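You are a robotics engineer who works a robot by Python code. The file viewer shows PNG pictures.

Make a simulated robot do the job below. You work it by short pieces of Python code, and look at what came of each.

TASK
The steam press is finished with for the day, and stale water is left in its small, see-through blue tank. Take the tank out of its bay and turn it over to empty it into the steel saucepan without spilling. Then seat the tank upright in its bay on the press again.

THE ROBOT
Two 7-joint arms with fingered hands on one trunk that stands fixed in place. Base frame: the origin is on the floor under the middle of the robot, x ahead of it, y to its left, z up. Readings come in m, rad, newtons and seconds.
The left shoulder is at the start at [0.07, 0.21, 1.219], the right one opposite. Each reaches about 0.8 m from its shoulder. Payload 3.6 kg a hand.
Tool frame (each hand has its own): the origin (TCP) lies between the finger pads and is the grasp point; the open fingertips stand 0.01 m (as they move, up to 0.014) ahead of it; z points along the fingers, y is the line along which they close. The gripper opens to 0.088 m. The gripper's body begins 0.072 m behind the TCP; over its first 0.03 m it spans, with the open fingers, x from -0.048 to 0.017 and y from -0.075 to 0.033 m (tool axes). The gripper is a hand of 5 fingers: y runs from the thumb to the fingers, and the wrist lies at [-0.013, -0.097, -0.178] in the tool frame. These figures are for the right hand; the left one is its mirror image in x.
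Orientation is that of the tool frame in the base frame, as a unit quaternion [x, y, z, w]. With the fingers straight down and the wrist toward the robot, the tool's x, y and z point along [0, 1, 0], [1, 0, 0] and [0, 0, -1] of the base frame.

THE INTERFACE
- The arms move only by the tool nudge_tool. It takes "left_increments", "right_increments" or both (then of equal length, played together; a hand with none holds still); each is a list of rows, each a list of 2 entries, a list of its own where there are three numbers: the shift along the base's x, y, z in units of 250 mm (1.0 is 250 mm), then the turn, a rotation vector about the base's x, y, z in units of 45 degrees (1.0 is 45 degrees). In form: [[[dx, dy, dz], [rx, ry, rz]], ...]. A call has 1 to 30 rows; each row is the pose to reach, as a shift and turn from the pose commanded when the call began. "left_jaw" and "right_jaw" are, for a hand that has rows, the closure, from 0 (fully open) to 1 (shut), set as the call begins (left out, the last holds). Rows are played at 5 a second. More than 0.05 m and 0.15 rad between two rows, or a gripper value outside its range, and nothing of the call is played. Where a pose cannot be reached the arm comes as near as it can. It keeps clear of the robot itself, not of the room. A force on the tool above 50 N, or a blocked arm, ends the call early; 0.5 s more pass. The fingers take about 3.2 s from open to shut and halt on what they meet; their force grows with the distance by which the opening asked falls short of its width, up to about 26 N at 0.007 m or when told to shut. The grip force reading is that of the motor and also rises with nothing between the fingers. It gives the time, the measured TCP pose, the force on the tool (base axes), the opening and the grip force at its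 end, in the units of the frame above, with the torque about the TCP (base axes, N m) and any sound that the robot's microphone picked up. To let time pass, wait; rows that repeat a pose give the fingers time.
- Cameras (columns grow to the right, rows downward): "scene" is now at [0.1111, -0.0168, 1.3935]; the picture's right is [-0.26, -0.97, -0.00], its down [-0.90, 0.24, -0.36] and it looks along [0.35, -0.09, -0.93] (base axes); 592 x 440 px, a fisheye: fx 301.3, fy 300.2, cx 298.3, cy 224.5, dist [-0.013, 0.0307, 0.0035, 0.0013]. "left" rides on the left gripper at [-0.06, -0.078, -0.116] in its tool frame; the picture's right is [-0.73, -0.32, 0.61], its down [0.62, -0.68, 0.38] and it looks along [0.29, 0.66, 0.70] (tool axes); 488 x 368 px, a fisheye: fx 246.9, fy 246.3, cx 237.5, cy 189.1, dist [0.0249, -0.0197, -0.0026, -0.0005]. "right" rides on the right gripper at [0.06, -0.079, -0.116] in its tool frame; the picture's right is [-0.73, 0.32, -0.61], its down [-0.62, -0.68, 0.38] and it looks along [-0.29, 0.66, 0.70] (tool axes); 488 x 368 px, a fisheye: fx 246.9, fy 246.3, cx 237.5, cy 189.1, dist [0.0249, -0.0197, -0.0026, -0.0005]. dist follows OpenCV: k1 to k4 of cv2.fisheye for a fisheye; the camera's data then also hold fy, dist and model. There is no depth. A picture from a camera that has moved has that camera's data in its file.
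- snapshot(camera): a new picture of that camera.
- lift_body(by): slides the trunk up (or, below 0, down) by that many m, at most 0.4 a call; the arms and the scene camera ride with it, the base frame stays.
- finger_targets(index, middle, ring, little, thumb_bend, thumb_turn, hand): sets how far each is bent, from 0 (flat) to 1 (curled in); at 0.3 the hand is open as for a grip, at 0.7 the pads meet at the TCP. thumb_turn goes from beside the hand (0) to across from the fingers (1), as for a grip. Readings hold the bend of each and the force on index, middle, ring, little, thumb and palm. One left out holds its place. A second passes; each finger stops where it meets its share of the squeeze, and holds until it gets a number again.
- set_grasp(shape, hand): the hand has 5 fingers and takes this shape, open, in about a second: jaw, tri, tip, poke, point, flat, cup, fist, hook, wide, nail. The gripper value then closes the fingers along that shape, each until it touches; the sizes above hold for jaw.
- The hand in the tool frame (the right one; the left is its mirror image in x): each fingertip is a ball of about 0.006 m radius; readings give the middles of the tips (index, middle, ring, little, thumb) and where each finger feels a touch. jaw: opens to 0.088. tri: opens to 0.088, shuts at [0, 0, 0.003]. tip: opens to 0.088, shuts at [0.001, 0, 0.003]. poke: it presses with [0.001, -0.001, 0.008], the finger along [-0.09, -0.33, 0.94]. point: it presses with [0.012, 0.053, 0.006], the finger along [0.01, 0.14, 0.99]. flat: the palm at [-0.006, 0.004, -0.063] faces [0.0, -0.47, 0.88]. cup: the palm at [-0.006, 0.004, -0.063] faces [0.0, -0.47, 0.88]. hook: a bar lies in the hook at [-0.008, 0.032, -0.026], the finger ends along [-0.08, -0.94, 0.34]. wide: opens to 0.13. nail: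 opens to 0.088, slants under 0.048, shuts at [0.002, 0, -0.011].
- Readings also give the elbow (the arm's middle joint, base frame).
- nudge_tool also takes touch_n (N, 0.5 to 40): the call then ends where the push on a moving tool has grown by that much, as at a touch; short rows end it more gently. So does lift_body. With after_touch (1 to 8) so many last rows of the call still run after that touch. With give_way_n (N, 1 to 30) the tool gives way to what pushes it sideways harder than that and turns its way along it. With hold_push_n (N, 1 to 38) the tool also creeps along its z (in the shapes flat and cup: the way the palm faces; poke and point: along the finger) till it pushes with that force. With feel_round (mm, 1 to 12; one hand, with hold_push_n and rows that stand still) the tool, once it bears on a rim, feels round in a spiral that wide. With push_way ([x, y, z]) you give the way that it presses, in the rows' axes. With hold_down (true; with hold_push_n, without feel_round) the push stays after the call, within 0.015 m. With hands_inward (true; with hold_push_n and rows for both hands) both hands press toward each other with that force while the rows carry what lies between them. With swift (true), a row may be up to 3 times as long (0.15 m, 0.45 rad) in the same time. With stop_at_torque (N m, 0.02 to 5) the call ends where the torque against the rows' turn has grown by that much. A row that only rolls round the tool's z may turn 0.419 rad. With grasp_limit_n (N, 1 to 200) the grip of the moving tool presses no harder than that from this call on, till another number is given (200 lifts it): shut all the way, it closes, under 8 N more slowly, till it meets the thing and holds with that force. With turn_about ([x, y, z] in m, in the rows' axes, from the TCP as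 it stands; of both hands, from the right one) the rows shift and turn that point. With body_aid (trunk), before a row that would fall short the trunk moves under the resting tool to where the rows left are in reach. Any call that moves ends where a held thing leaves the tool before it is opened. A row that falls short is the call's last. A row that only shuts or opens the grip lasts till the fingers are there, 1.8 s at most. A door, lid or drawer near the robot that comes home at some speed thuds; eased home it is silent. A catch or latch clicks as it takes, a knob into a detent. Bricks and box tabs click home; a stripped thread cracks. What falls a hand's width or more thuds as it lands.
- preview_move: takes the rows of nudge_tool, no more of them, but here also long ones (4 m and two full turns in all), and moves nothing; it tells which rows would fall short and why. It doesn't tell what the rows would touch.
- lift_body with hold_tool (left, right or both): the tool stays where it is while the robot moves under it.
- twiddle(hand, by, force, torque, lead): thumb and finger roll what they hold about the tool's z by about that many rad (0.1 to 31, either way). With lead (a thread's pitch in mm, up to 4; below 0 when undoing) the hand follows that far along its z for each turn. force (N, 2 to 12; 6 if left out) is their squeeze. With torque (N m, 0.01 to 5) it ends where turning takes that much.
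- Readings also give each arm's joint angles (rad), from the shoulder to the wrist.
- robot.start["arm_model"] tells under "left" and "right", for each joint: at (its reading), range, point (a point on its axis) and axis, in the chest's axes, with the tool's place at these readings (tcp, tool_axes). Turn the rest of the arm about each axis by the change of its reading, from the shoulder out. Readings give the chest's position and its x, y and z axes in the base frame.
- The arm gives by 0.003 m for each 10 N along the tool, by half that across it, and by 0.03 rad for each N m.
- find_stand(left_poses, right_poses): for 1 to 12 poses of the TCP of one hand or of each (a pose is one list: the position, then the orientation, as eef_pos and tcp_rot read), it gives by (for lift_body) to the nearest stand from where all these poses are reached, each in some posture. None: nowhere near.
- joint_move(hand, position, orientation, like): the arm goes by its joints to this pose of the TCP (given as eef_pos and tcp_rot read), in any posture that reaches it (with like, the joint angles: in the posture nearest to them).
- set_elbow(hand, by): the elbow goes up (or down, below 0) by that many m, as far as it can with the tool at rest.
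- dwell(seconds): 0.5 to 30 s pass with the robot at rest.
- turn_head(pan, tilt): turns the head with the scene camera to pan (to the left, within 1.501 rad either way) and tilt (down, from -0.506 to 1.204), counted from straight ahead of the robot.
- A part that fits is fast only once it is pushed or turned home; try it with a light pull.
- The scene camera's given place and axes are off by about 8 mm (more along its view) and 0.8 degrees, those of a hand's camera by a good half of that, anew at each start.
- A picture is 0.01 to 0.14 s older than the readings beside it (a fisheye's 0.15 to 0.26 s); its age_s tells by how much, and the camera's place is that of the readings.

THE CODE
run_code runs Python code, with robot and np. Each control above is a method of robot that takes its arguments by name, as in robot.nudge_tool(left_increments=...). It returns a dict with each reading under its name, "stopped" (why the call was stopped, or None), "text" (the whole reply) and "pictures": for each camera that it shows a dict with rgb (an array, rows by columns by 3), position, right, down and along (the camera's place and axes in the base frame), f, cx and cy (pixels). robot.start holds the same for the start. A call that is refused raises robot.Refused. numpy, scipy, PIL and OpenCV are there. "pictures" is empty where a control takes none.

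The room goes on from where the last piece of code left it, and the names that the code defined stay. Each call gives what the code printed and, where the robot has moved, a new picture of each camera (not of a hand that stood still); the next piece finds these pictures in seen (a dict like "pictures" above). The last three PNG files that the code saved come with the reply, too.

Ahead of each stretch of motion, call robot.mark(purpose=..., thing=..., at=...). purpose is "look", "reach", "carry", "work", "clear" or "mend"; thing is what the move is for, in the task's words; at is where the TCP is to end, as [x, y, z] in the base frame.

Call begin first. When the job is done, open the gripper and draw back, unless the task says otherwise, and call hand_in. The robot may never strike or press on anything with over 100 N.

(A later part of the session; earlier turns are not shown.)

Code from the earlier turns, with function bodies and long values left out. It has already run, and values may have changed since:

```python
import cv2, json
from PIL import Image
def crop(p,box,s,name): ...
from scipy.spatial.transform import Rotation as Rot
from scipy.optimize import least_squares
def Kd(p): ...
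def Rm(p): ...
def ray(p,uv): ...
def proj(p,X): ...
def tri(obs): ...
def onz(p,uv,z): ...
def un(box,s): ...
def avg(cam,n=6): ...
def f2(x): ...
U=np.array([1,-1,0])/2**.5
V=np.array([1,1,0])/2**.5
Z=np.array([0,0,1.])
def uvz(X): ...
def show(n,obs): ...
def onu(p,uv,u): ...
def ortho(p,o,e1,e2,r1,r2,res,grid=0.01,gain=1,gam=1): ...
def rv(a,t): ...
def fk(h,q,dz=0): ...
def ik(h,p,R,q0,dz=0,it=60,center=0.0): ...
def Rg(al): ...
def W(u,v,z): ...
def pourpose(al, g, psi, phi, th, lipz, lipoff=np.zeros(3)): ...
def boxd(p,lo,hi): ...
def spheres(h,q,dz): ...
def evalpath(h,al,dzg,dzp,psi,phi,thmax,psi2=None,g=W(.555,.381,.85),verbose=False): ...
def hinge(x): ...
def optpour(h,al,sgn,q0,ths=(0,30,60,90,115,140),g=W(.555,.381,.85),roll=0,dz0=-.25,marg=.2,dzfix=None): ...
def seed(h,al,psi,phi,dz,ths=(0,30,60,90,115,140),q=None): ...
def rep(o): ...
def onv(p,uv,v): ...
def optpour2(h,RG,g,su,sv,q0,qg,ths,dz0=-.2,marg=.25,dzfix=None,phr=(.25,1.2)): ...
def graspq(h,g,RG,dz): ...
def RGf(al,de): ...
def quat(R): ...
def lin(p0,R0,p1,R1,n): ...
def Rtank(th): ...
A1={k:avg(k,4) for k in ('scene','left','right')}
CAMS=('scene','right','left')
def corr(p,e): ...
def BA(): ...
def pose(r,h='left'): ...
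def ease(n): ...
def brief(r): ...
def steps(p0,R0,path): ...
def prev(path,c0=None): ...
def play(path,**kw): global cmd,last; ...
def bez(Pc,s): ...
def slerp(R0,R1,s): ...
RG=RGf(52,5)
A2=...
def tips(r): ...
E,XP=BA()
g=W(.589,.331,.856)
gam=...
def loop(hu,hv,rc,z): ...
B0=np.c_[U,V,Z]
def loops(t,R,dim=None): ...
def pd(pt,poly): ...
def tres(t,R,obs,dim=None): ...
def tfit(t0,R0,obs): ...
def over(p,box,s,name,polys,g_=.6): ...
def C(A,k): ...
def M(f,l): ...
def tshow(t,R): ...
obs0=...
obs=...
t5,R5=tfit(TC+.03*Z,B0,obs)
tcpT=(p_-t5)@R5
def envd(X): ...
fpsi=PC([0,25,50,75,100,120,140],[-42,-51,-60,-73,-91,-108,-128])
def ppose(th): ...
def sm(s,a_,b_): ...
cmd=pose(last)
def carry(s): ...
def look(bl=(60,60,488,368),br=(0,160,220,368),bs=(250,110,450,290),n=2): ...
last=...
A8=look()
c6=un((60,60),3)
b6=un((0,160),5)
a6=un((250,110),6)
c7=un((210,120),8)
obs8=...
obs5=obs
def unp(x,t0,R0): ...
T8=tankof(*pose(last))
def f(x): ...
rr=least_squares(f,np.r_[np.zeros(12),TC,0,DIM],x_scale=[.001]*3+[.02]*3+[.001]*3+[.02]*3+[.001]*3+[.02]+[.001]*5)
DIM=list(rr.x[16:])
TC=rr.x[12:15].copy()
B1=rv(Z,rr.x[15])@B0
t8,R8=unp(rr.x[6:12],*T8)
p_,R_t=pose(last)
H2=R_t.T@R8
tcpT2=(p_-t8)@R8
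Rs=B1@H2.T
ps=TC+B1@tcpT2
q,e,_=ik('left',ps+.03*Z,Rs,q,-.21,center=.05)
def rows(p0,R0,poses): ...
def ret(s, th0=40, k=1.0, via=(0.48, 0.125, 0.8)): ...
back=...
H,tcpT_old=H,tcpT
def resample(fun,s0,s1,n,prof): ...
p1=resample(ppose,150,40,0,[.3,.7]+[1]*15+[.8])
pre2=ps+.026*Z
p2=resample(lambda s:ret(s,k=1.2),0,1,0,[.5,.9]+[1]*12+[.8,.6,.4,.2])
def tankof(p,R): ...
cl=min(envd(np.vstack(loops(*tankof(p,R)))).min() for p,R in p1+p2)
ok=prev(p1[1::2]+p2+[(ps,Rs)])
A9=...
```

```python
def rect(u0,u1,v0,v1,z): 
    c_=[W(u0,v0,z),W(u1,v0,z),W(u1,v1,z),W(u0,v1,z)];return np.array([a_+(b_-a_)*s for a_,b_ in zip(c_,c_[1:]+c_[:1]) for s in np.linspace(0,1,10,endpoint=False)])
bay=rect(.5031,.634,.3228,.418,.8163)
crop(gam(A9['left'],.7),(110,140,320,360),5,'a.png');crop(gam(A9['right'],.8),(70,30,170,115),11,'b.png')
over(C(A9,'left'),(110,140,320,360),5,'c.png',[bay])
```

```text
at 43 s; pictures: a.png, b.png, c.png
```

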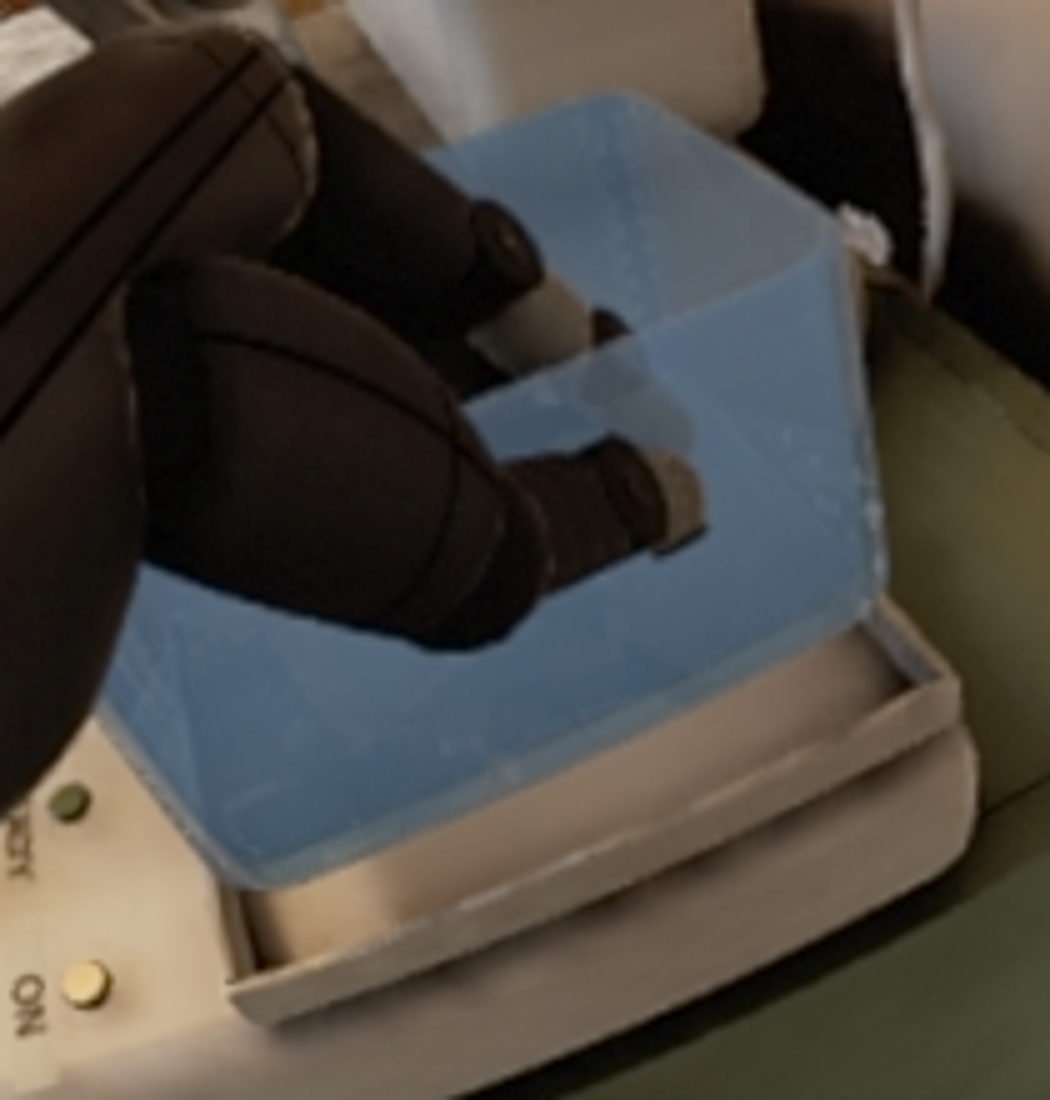

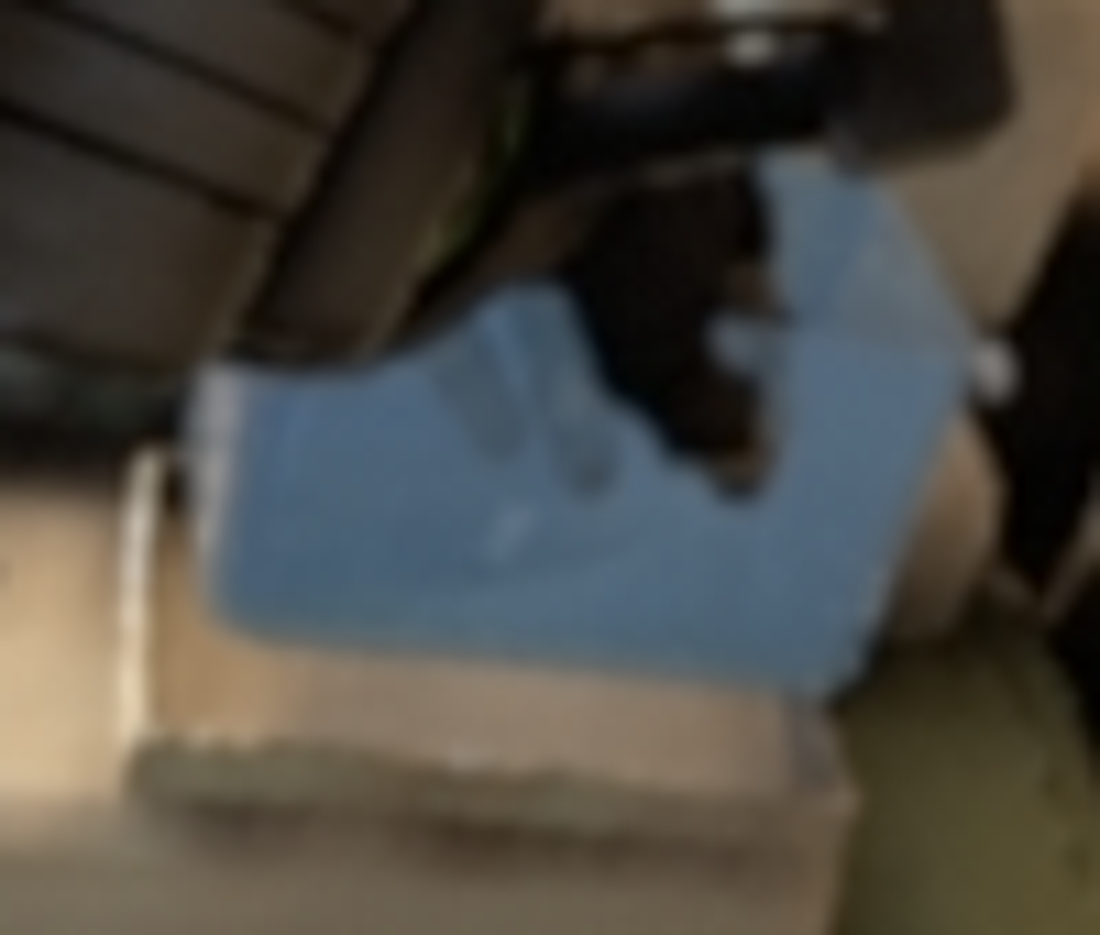

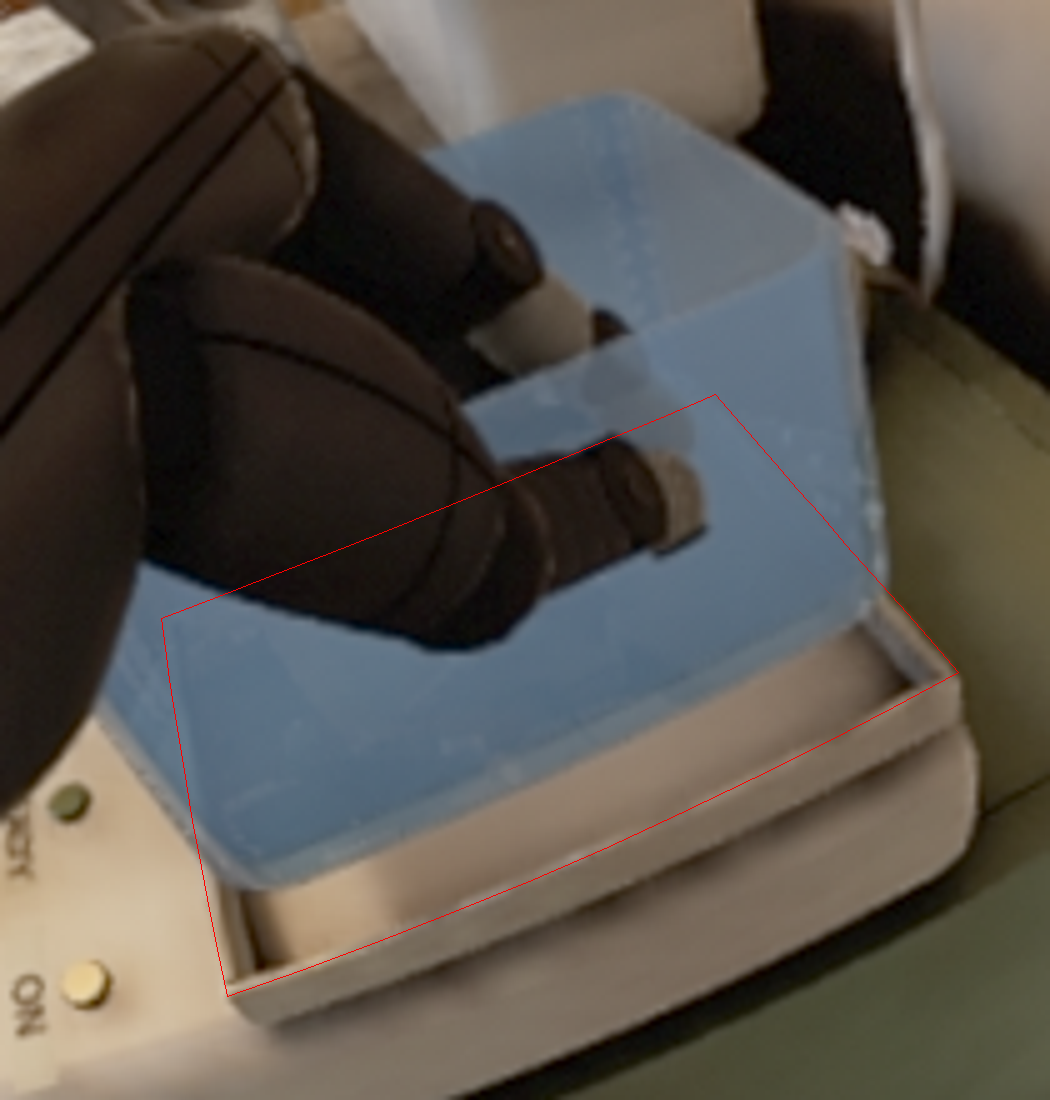

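```python
c8=un((110,140),5);b8=un((70,30),11);b9=un((30,0),5)
def local(p,kn):
    r=least_squares(lambda w:np.r_[np.concatenate([proj(corr(p,np.r_[0,0,0,w]),X)[0]-uv for X,uv in kn]),w/.02],np.zeros(3),x_scale=.01);print('local',r.x,r.fun.round(1));return corr(p,np.r_[0,0,0,r.x])
pR=local(C(A9,'right'),[(XP['ready'],b9(188,411)),(XP['on'],b9(181,474)),(XP['steam'],b9(90,417)),(XP['bayFR'],b8(132,745)),(XP['bayFL'],b8(148,452)),(XP['bayBR'],b8(850,795))])
pL=local(C(A9,'left'),[(XP['ready'],c8(69,802)),(XP['on'],c8(87,983)),(XP['bayFR'],c8(232,990)),(XP['bayBR'],c8(955,680))])
obs9=[(pL,'top',M(c8,[(450,147),(570,101),(625,90),(720,142),(810,195),(760,283),(680,320),(500,392)])),(pL,'sil',M(c8,[(866,380),(883,530),(125,760),(180,830)])),(pL,'bot',M(c8,[(330,873),(520,790),(700,708),(830,640)])),
(pR,'bot',M(b8,[(300,645),(550,665),(760,692),(198,540)])),(pR,'sil',M(b8,[(900,560),(945,430),(925,255),(187,420)]))]
t9,R9=tfit(*tankof(*pose(last)),obs9);tshow(t9,R9)
tshow(*tfit(*tankof(*pose(last)),obs9[:3]))
print('bottom centre',uvz(t9-R9[:,2]*.068),'target',uvz(TC))
p_,R_t=pose(last);H3=R_t.T@R9;tcpT3=(p_-t9)@R9;print(tcpT3)
over(pL,(110,140,320,360),5,'a.png',loops(t9,R9)+(bay,));over(pR,(70,30,170,115),11,'b.png',loops(t9,R9)+(bay,))
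TG=W(.5686,.3706,.8736)
Rs=B1@H3.T;ps=TG+B1@tcpT3;print(uvz(ps))
cmd=pose(last);prev([(ps+.018*Z,Rs),(ps,Rs),(ps-.005*Z,Rs)])
```

```text
local [ 0.0014 -0.0005 -0.0024] [ 0.1  0.1 -0.  -0.1  0.1  0.4  0.3 -1.  -0.6  0.3  0.   0.3  0.1 -0.  -0.1]
local [ 0.0022 -0.0075 -0.0089] [ 0.7 -0.3 -0.3  0.1 -0.5  0.7 -0.  -0.5  0.1 -0.4 -0.4]
fit rms 0.44 max 0.93
tank rim centre [0.5688 0.3723 0.8992] rot uvz deg [-2.   0.7  2.6] low 0.8292
fit rms 0.4 max 0.91
tank rim centre [0.5688 0.3723 0.8992] rot uvz deg [-1.9  0.9  3. ] low 0.829
bottom centre [0.568  0.37   0.8313] target [0.5691 0.371  0.8736]
[ 0.0197 -0.0443 -0.0208]
[0.5884 0.3263 0.8528]
3 [0.018 0.057] every row is in reach
at 43 s; pictures: scene, a.png, b.png
```

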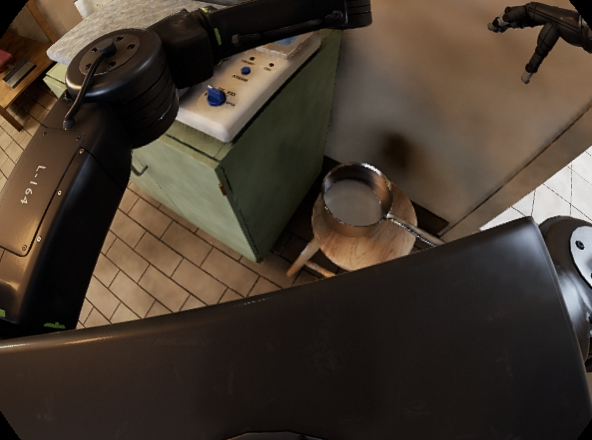

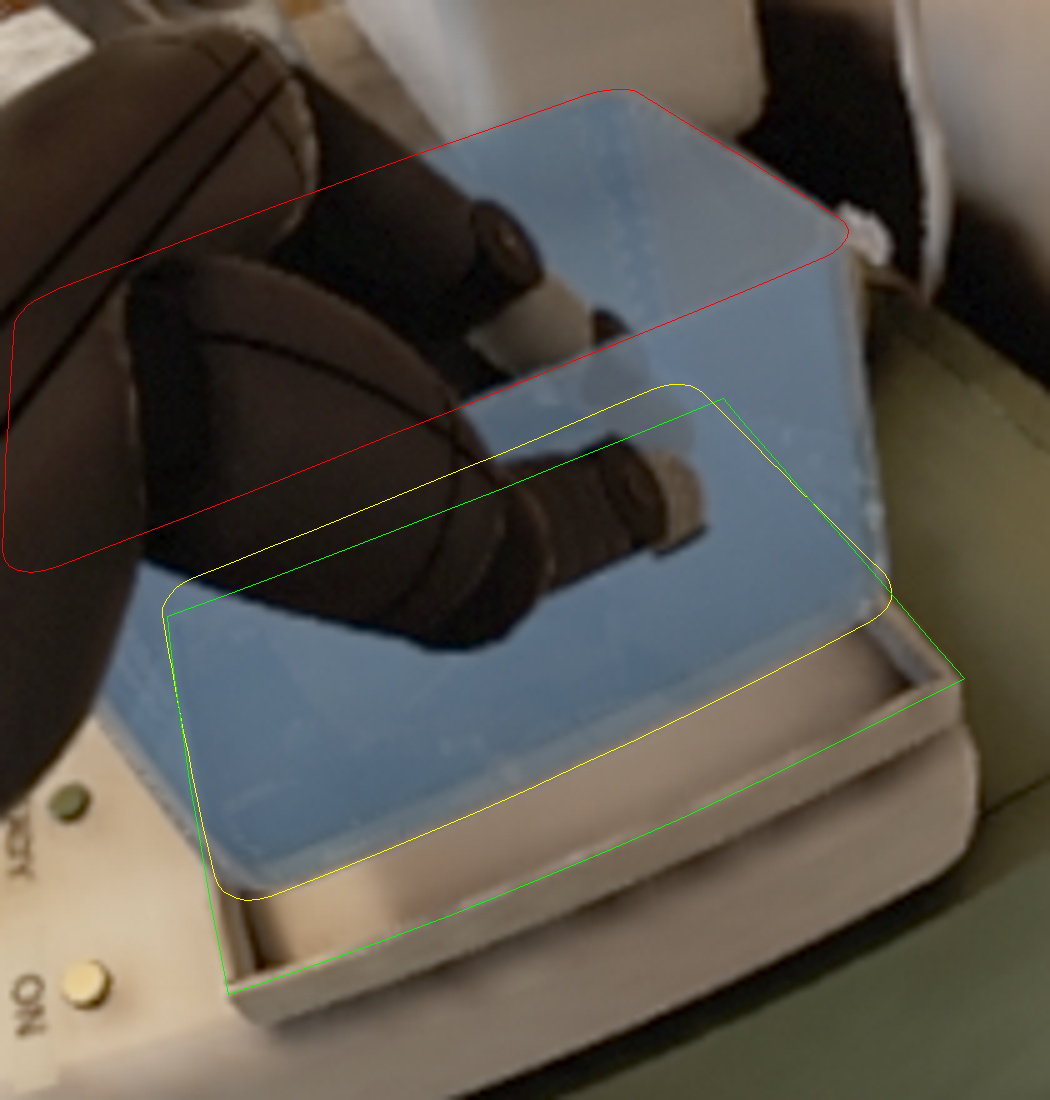

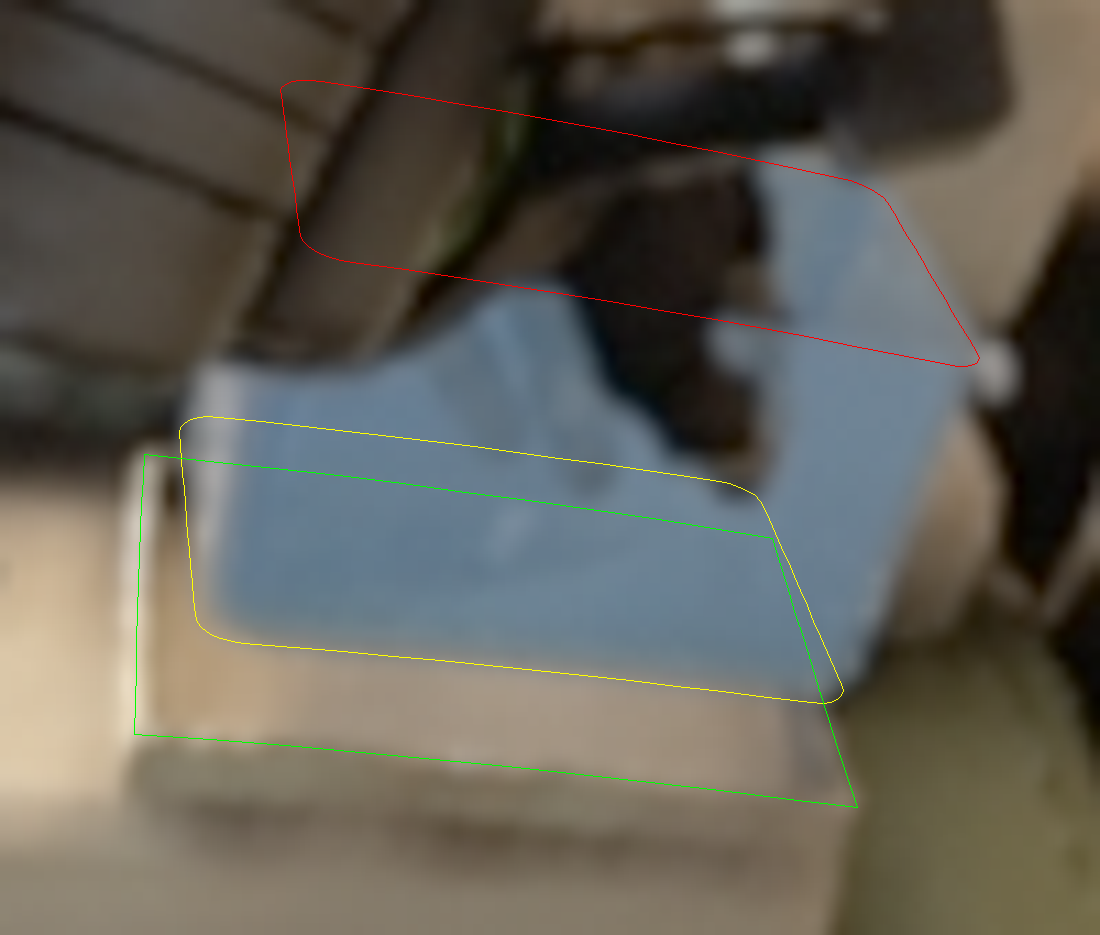

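```python
H2,tcpT2=H3,tcpT3
path=[]
for dz_,s in [(.024,.35),(.020,.8),(.016,1),(.012,1),(.008,1),(.005,1),(.0025,1),(.0005,1),(-.001,1),(-.0025,1),(-.004,1)]:
    p=cmd[0]+s*(ps-cmd[0]);p[2]=ps[2]+dz_;path.append((p,slerp(cmd[1],Rs,s)))
robot.mark(purpose='carry',thing='blue tank, into its bay on the press',at=[float(x) for x in ps])
r=play(path,touch_n=3)
A10=look((60,100,340,368),(30,0,230,140),(195,0,375,130),4)
crop(gam(A10['left'],.7),(110,140,320,360),5,'a.png');crop(gam(A10['right'],.8),(70,30,170,115),11,'b.png')
```

```text
stopped stopped in row 10 (left hand): the force on the tool changed by as much as was asked; the commanded pose now lies on the row's line, as far along as the tool got t 45.6
left_eef_pos [0.6476, -0.1847, 0.8551]
left_tcp_rot [0.469, 0.816, 0.019, 0.337]
left_contact_force [1.0, 0.0, 1.3]
left_moment [-0.02, 0.02, -0.01]
left_width 0.0001
left_grasp_force 25.9
left_shape jaw
left_bend [0.68, 0.71, 0.72, 0.72, 0.71, 1.0]
left_finger forces [17.5, 4.9, 1.6, 0.0, 23.9, 0.0]
left_fingertips [[-0.0048, 0.0058, 0.0039], [0.01, 0.0024, 0.0015], [0.0229, 0.0008, -0.0002], [0.0346, 0.0016, -0.0106], [-0.0022, -0.0035, 0.0021]]
left_touch [[-0.0056, 0.003, 0.0043], [0.0079, -0.0005, 0.0007], [0.022, -0.0048, -0.0013], None, [-0.0013, -0.0006, 0.002]]
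left_joint angles [1.506, -0.3, -1.689, 0.967, 0.412, -1.358, 2.229]
left_elbow [0.3543, 0.0919, 0.9886]
chest position [0.0007, -0.0017, 1.0093]
uvz [0.5885 0.3273 0.8551]
err mm [0.0841 1.0169 6.3162] deg [-0.1424  0.089   0.0265]
at 46 s; pictures: scene, left, c.png, a.png, b.png
```

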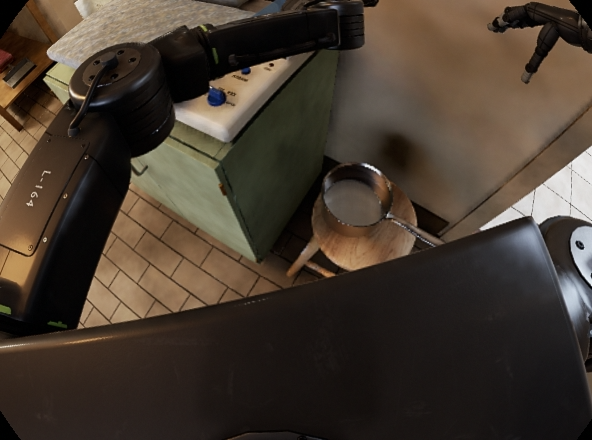

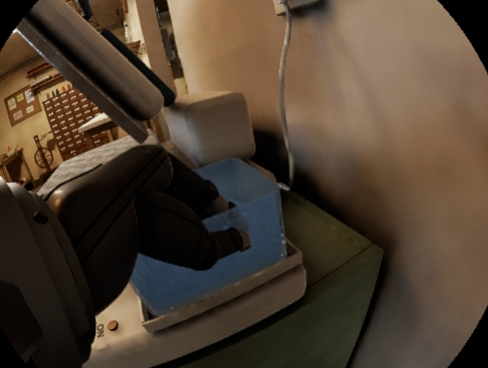

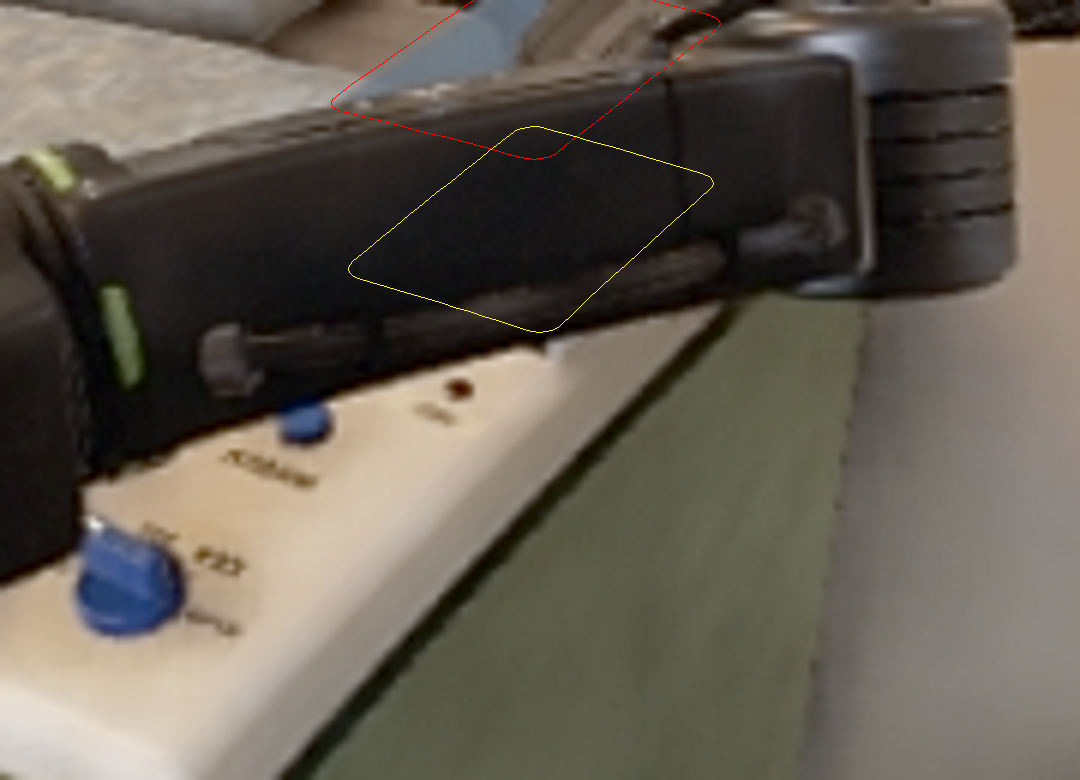

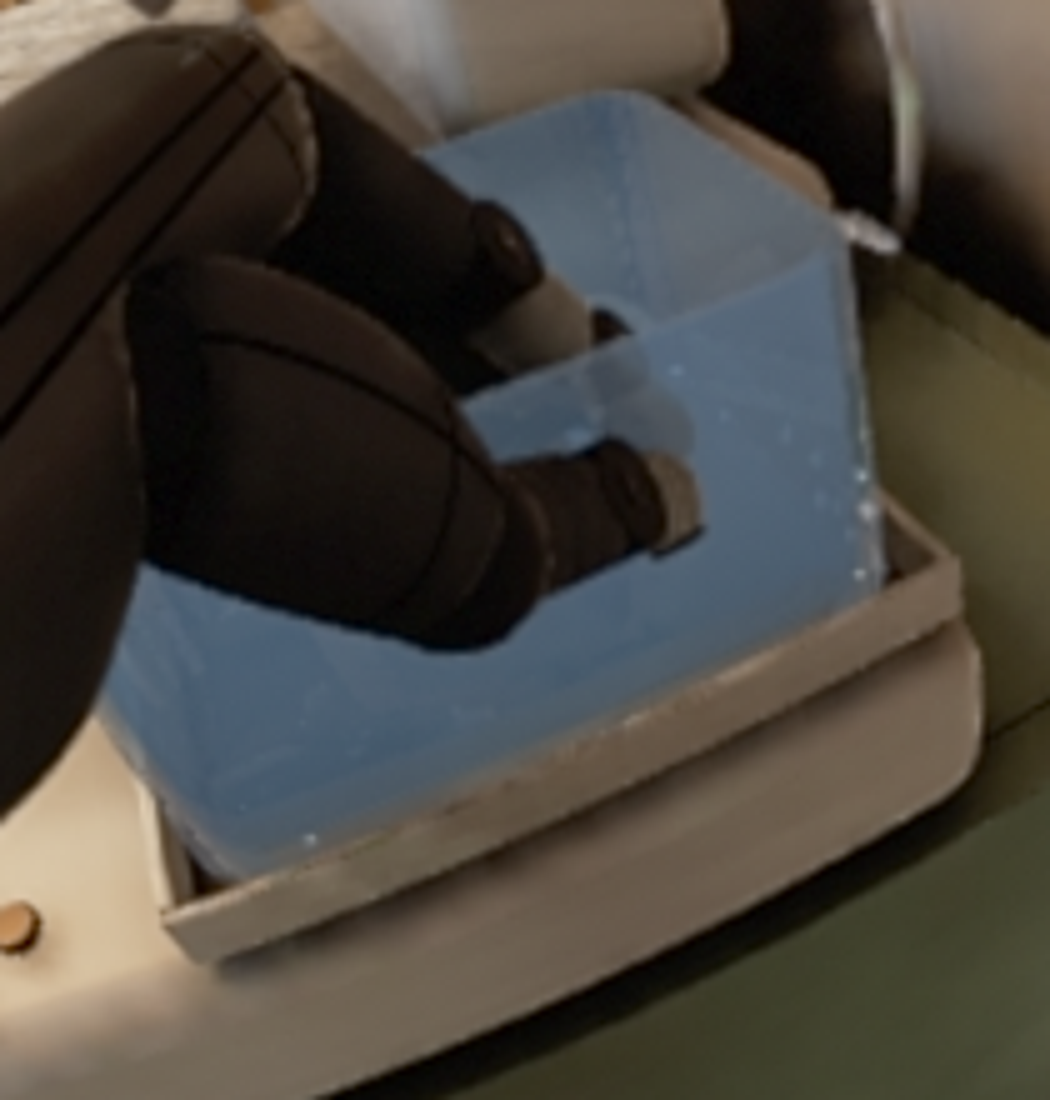

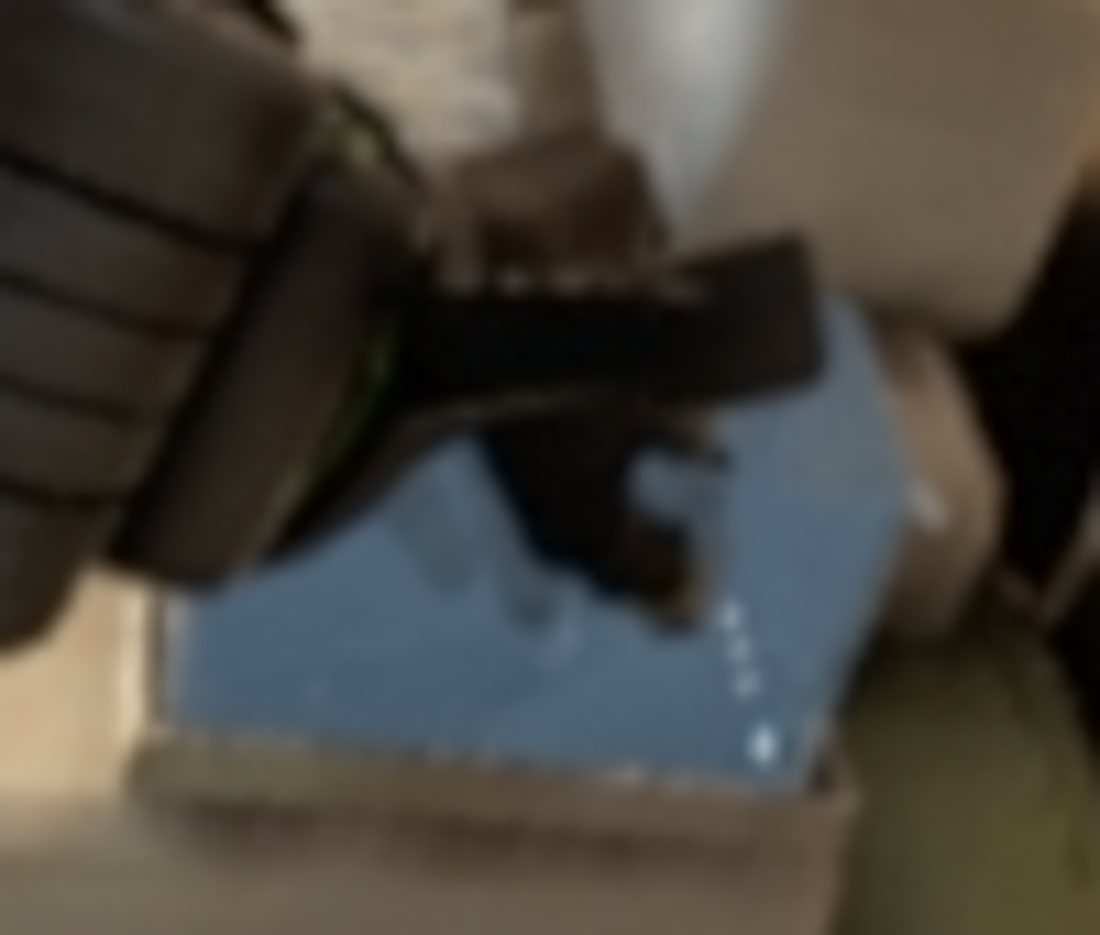

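```python
end=W(.50,.27,.98)
path=[(bez([cmd[0],cmd[0]+.06*Z+.001*V,cmd[0]+.09*Z,W(.56,.315,.975),end],s),slerp(cmd[1],RGf(50,0),sm(s,.25,1))) for s in ease(15)]
if prev(path):
    robot.mark(purpose='clear',thing='blue tank',at=[float(x) for x in end])
    r=play([cmd],left_jaw=.62)
    print('tips',uvz(tips(r)))
    if max(r['left_finger forces'])<.5 and r['left_width']>.025:
        r=play(path)
    A11={k:avg(k,4) for k in CAMS};lp=loops(TC,B1)
    over(C(A11,'left'),(150,60,400,300),4,'a.png',lp[:1]);over(C(A11,'right'),(30,0,230,140),6,'b.png',lp[:1]);crop(gam(A11['scene'],.8),(190,0,460,300),4,'c.png')
```

```text
15 [0.017 0.075] every row is in reach

stopped None t 47.1
left_eef_pos [0.6477, -0.1848, 0.8549]
left_tcp_rot [0.469, 0.816, 0.019, 0.337]
left_contact_force [0.3, 0.6, -0.1]
left_mean force [-0.21, 0.2, 0.61]
left_moment [0.03, -0.02, 0.04]
left_width 0.0323
left_grasp_force 0.1
left_shape jaw
left_bend [0.55, 0.55, 0.55, 0.55, 0.56, 1.0]
left_finger forces [0.0, 0.1, 0.1, 0.0, 0.0, 0.0]
left_fingertips [[-0.005, 0.0228, 0.0033], [0.0092, 0.0221, 0.002], [0.0228, 0.0227, -0.0002], [0.0361, 0.0242, -0.0103], [0.0007, -0.0222, 0.0024]]
left_joint angles [1.506, -0.3, -1.689, 0.967, 0.41, -1.358, 2.231]
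left_elbow [0.3543, 0.0919, 0.9886]
chest position [0.0008, -0.0017, 1.0093]
uvz [0.5887 0.3273 0.8549]
err mm [ 0.1414  0.     -0.2   ] deg [0. 0. 0.]
tips [[0.5977 0.3476 0.8629]
 [0.5857 0.3511 0.8561]
 [0.5737 0.3555 0.8508]
 [0.5574 0.3591 0.852 ]
 [0.5865 0.3074 0.845 ]]
stopped None t 50.7
left_eef_pos [0.5443, -0.161, 0.9805]
left_tcp_rot [0.361, 0.867, -0.13, 0.317]
left_contact_force [-0.1, 0.2, -0.2]
left_moment [0.01, 0.01, 0.02]
left_width 0.0325
left_grasp_force 0.1
left_shape jaw
left_bend [0.55, 0.55, 0.55, 0.55, 0.56, 1.0]
left_finger forces [0.1, 0.0, 0.0, 0.1, 0.1, 0.1]
left_fingertips [[-0.005, 0.0228, 0.0033], [0.0092, 0.0221, 0.002], [0.0228, 0.0227, -0.0002], [0.0355, 0.0253, -0.0101], [0.0007, -0.0222, 0.0024]]
left_joint angles [2.114, -0.129, -1.82, 1.473, 1.22, -1.412, 2.684]
left_elbow [0.3341, 0.1412, 1.1587]
chest position [0.0017, -0.003, 1.0094]
uvz [0.4987 0.271  0.9805]
err mm [-1.2776  1.034   0.5   ] deg [ 0.1979 -0.0857 -0.1395]
at 51 s; pictures: scene, left, a.png, b.png, c.png
```

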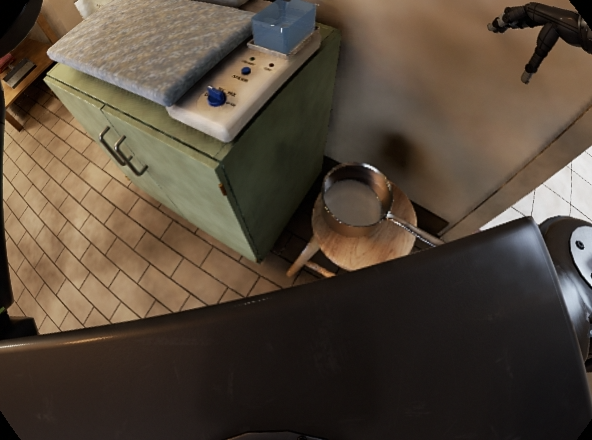

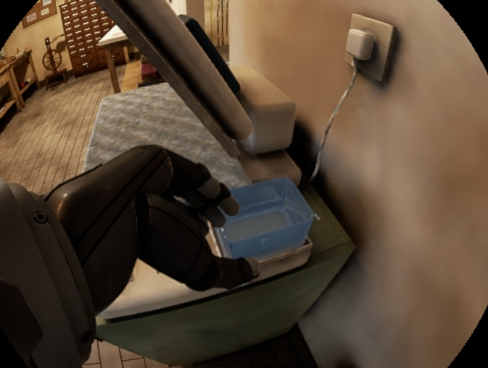

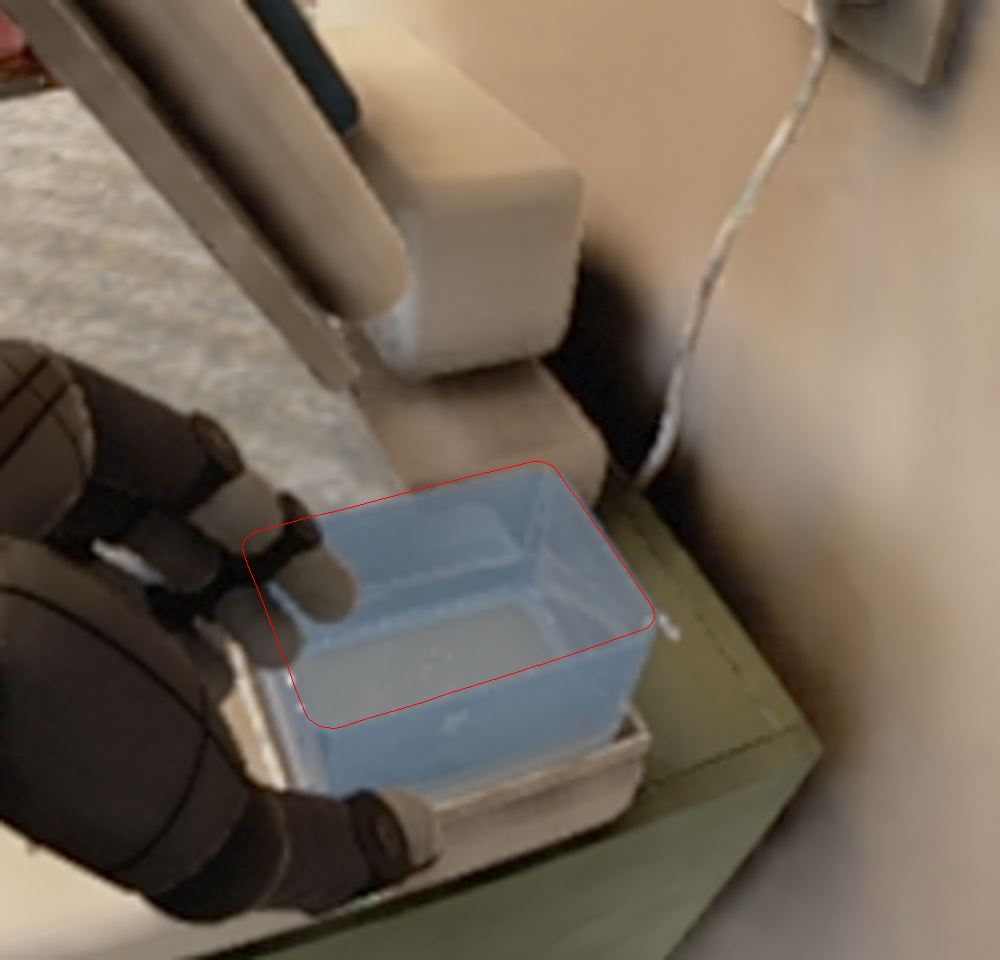

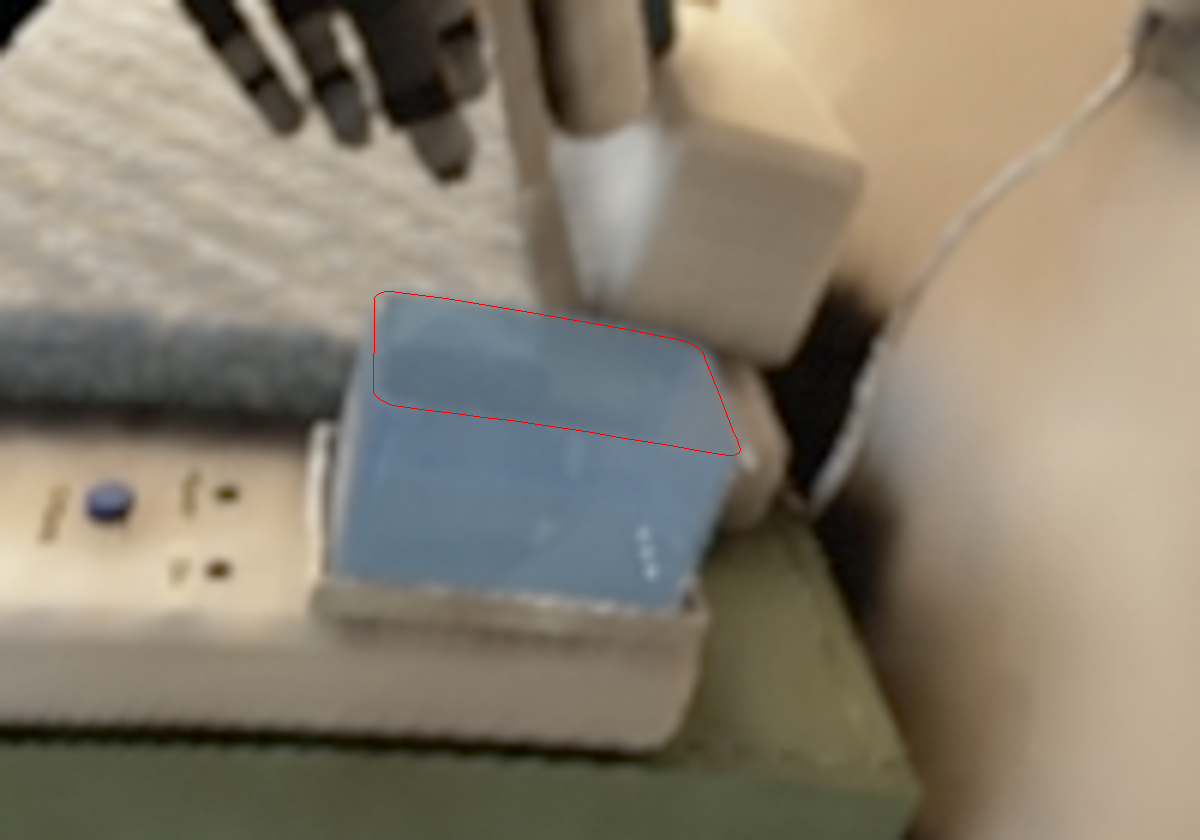

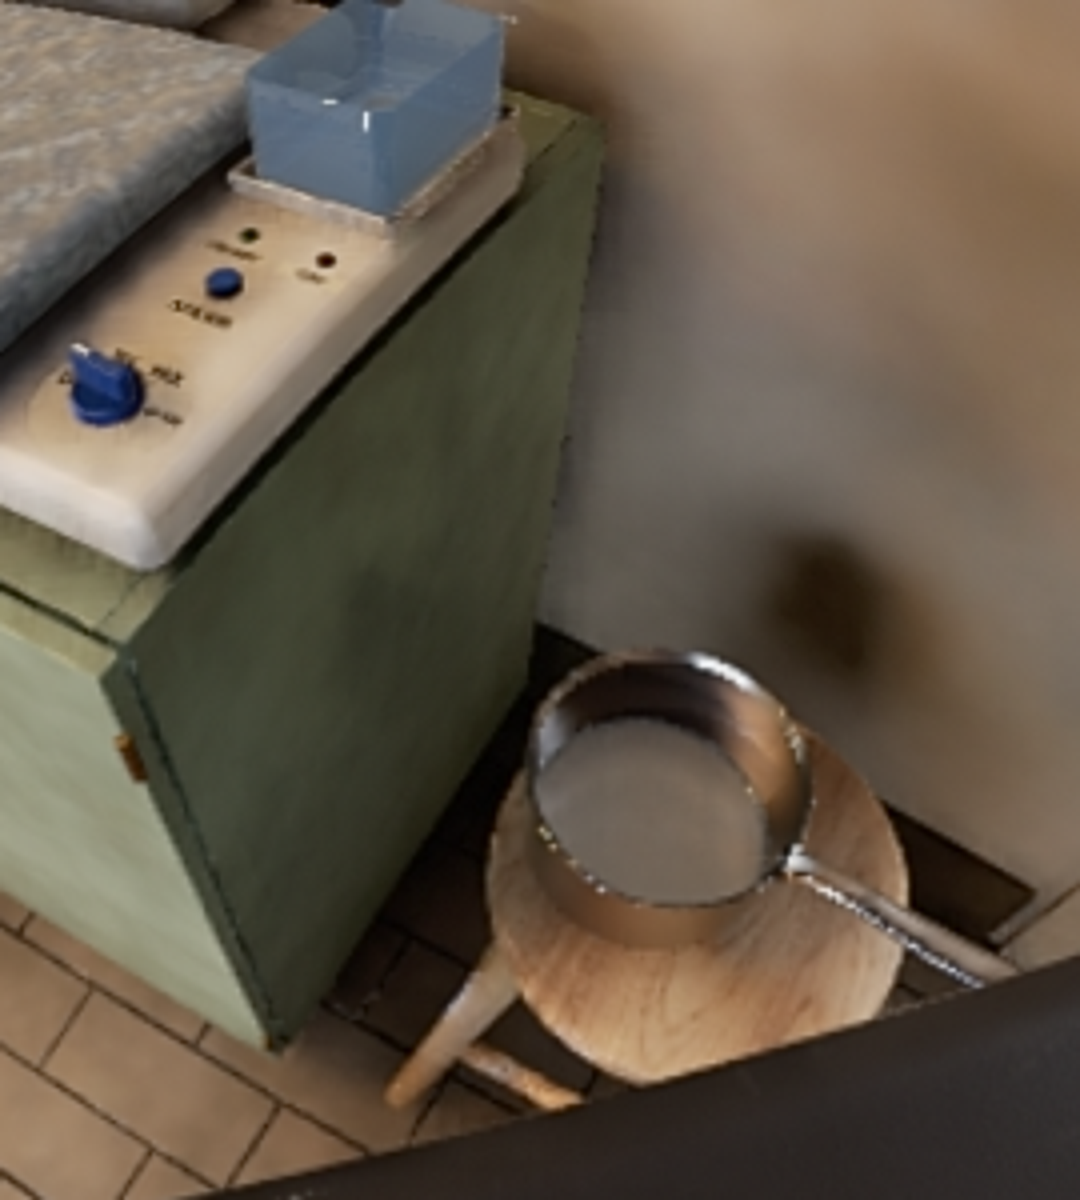

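```python
def cr(p,box,s):
    im=Image.fromarray(gam(p,.8)['rgb'].astype(np.uint8)).crop(box);return np.array(im.resize((im.width*s,im.height*s),Image.BICUBIC))
Image.fromarray(np.hstack([cr(A['scene'],(240,0,330,70),9) for A in (A1,A11)])).save('a.png')
Image.fromarray(np.hstack([cr(A['scene'],(260,130,460,290),4) for A in (A1,A11)])).save('b.png')
Image.fromarray(np.hstack([ortho(C(A,'left'),Z*.808,-V,U,(-.46,-.30),(.48,.66),.0003,gam=.7) for A in (A2,A11)]+[cv2.resize(cr(A11['right'],(0,225,143,368),4),(600,600))[:600]][:0])).save('c.png')
```

```text
at 51 s; pictures: a.png, b.png, c.png
```

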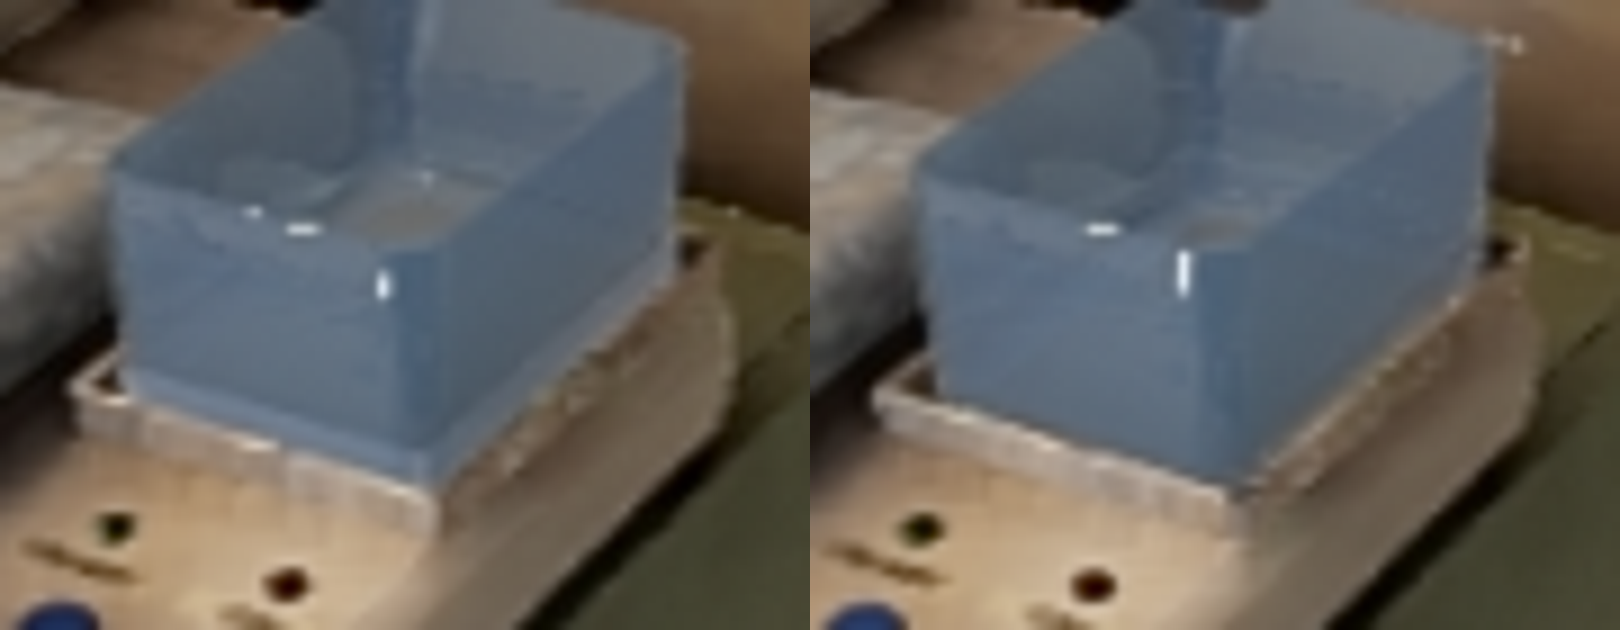

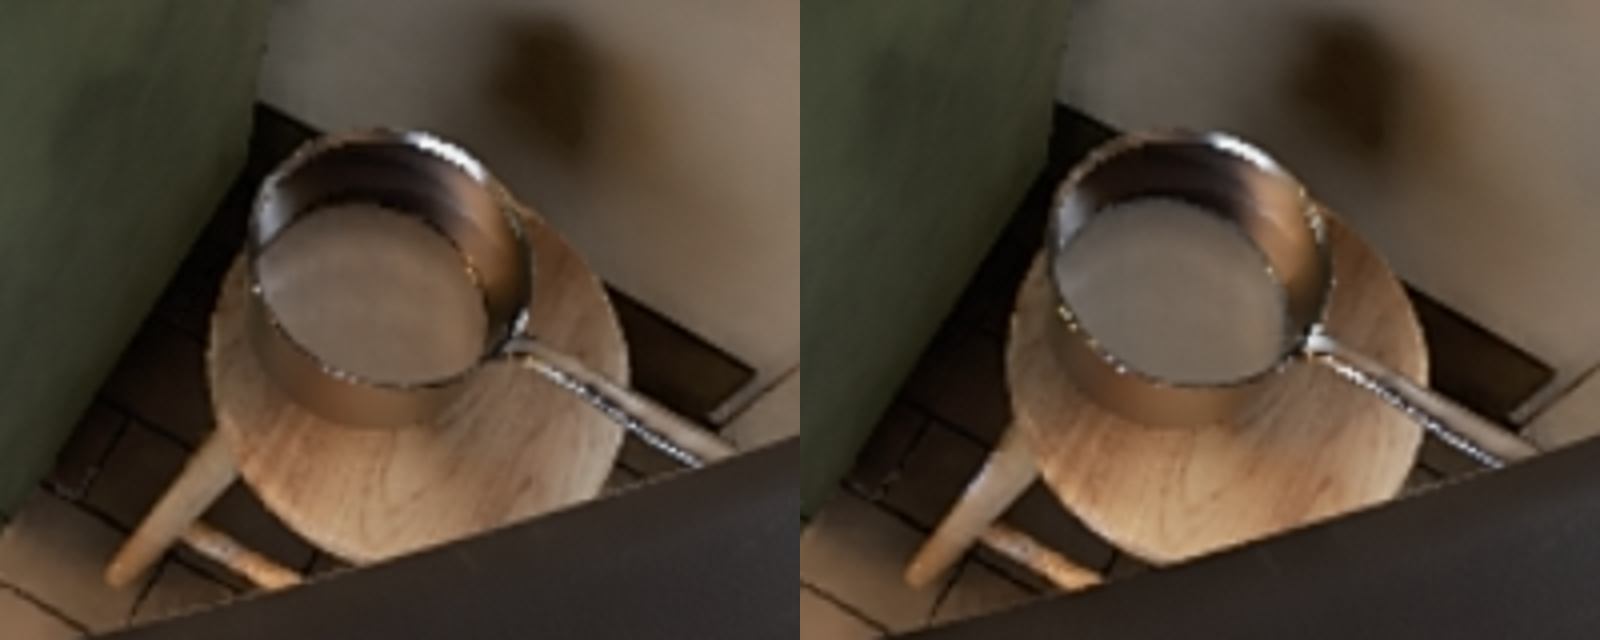

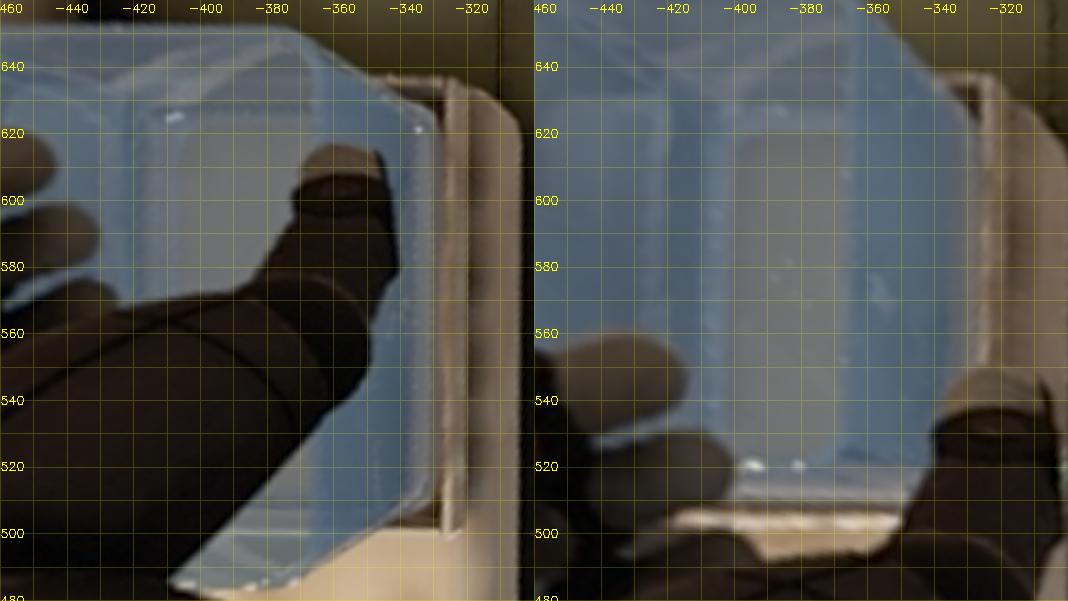

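Request:
hand_in()

```text
Handed in.
```

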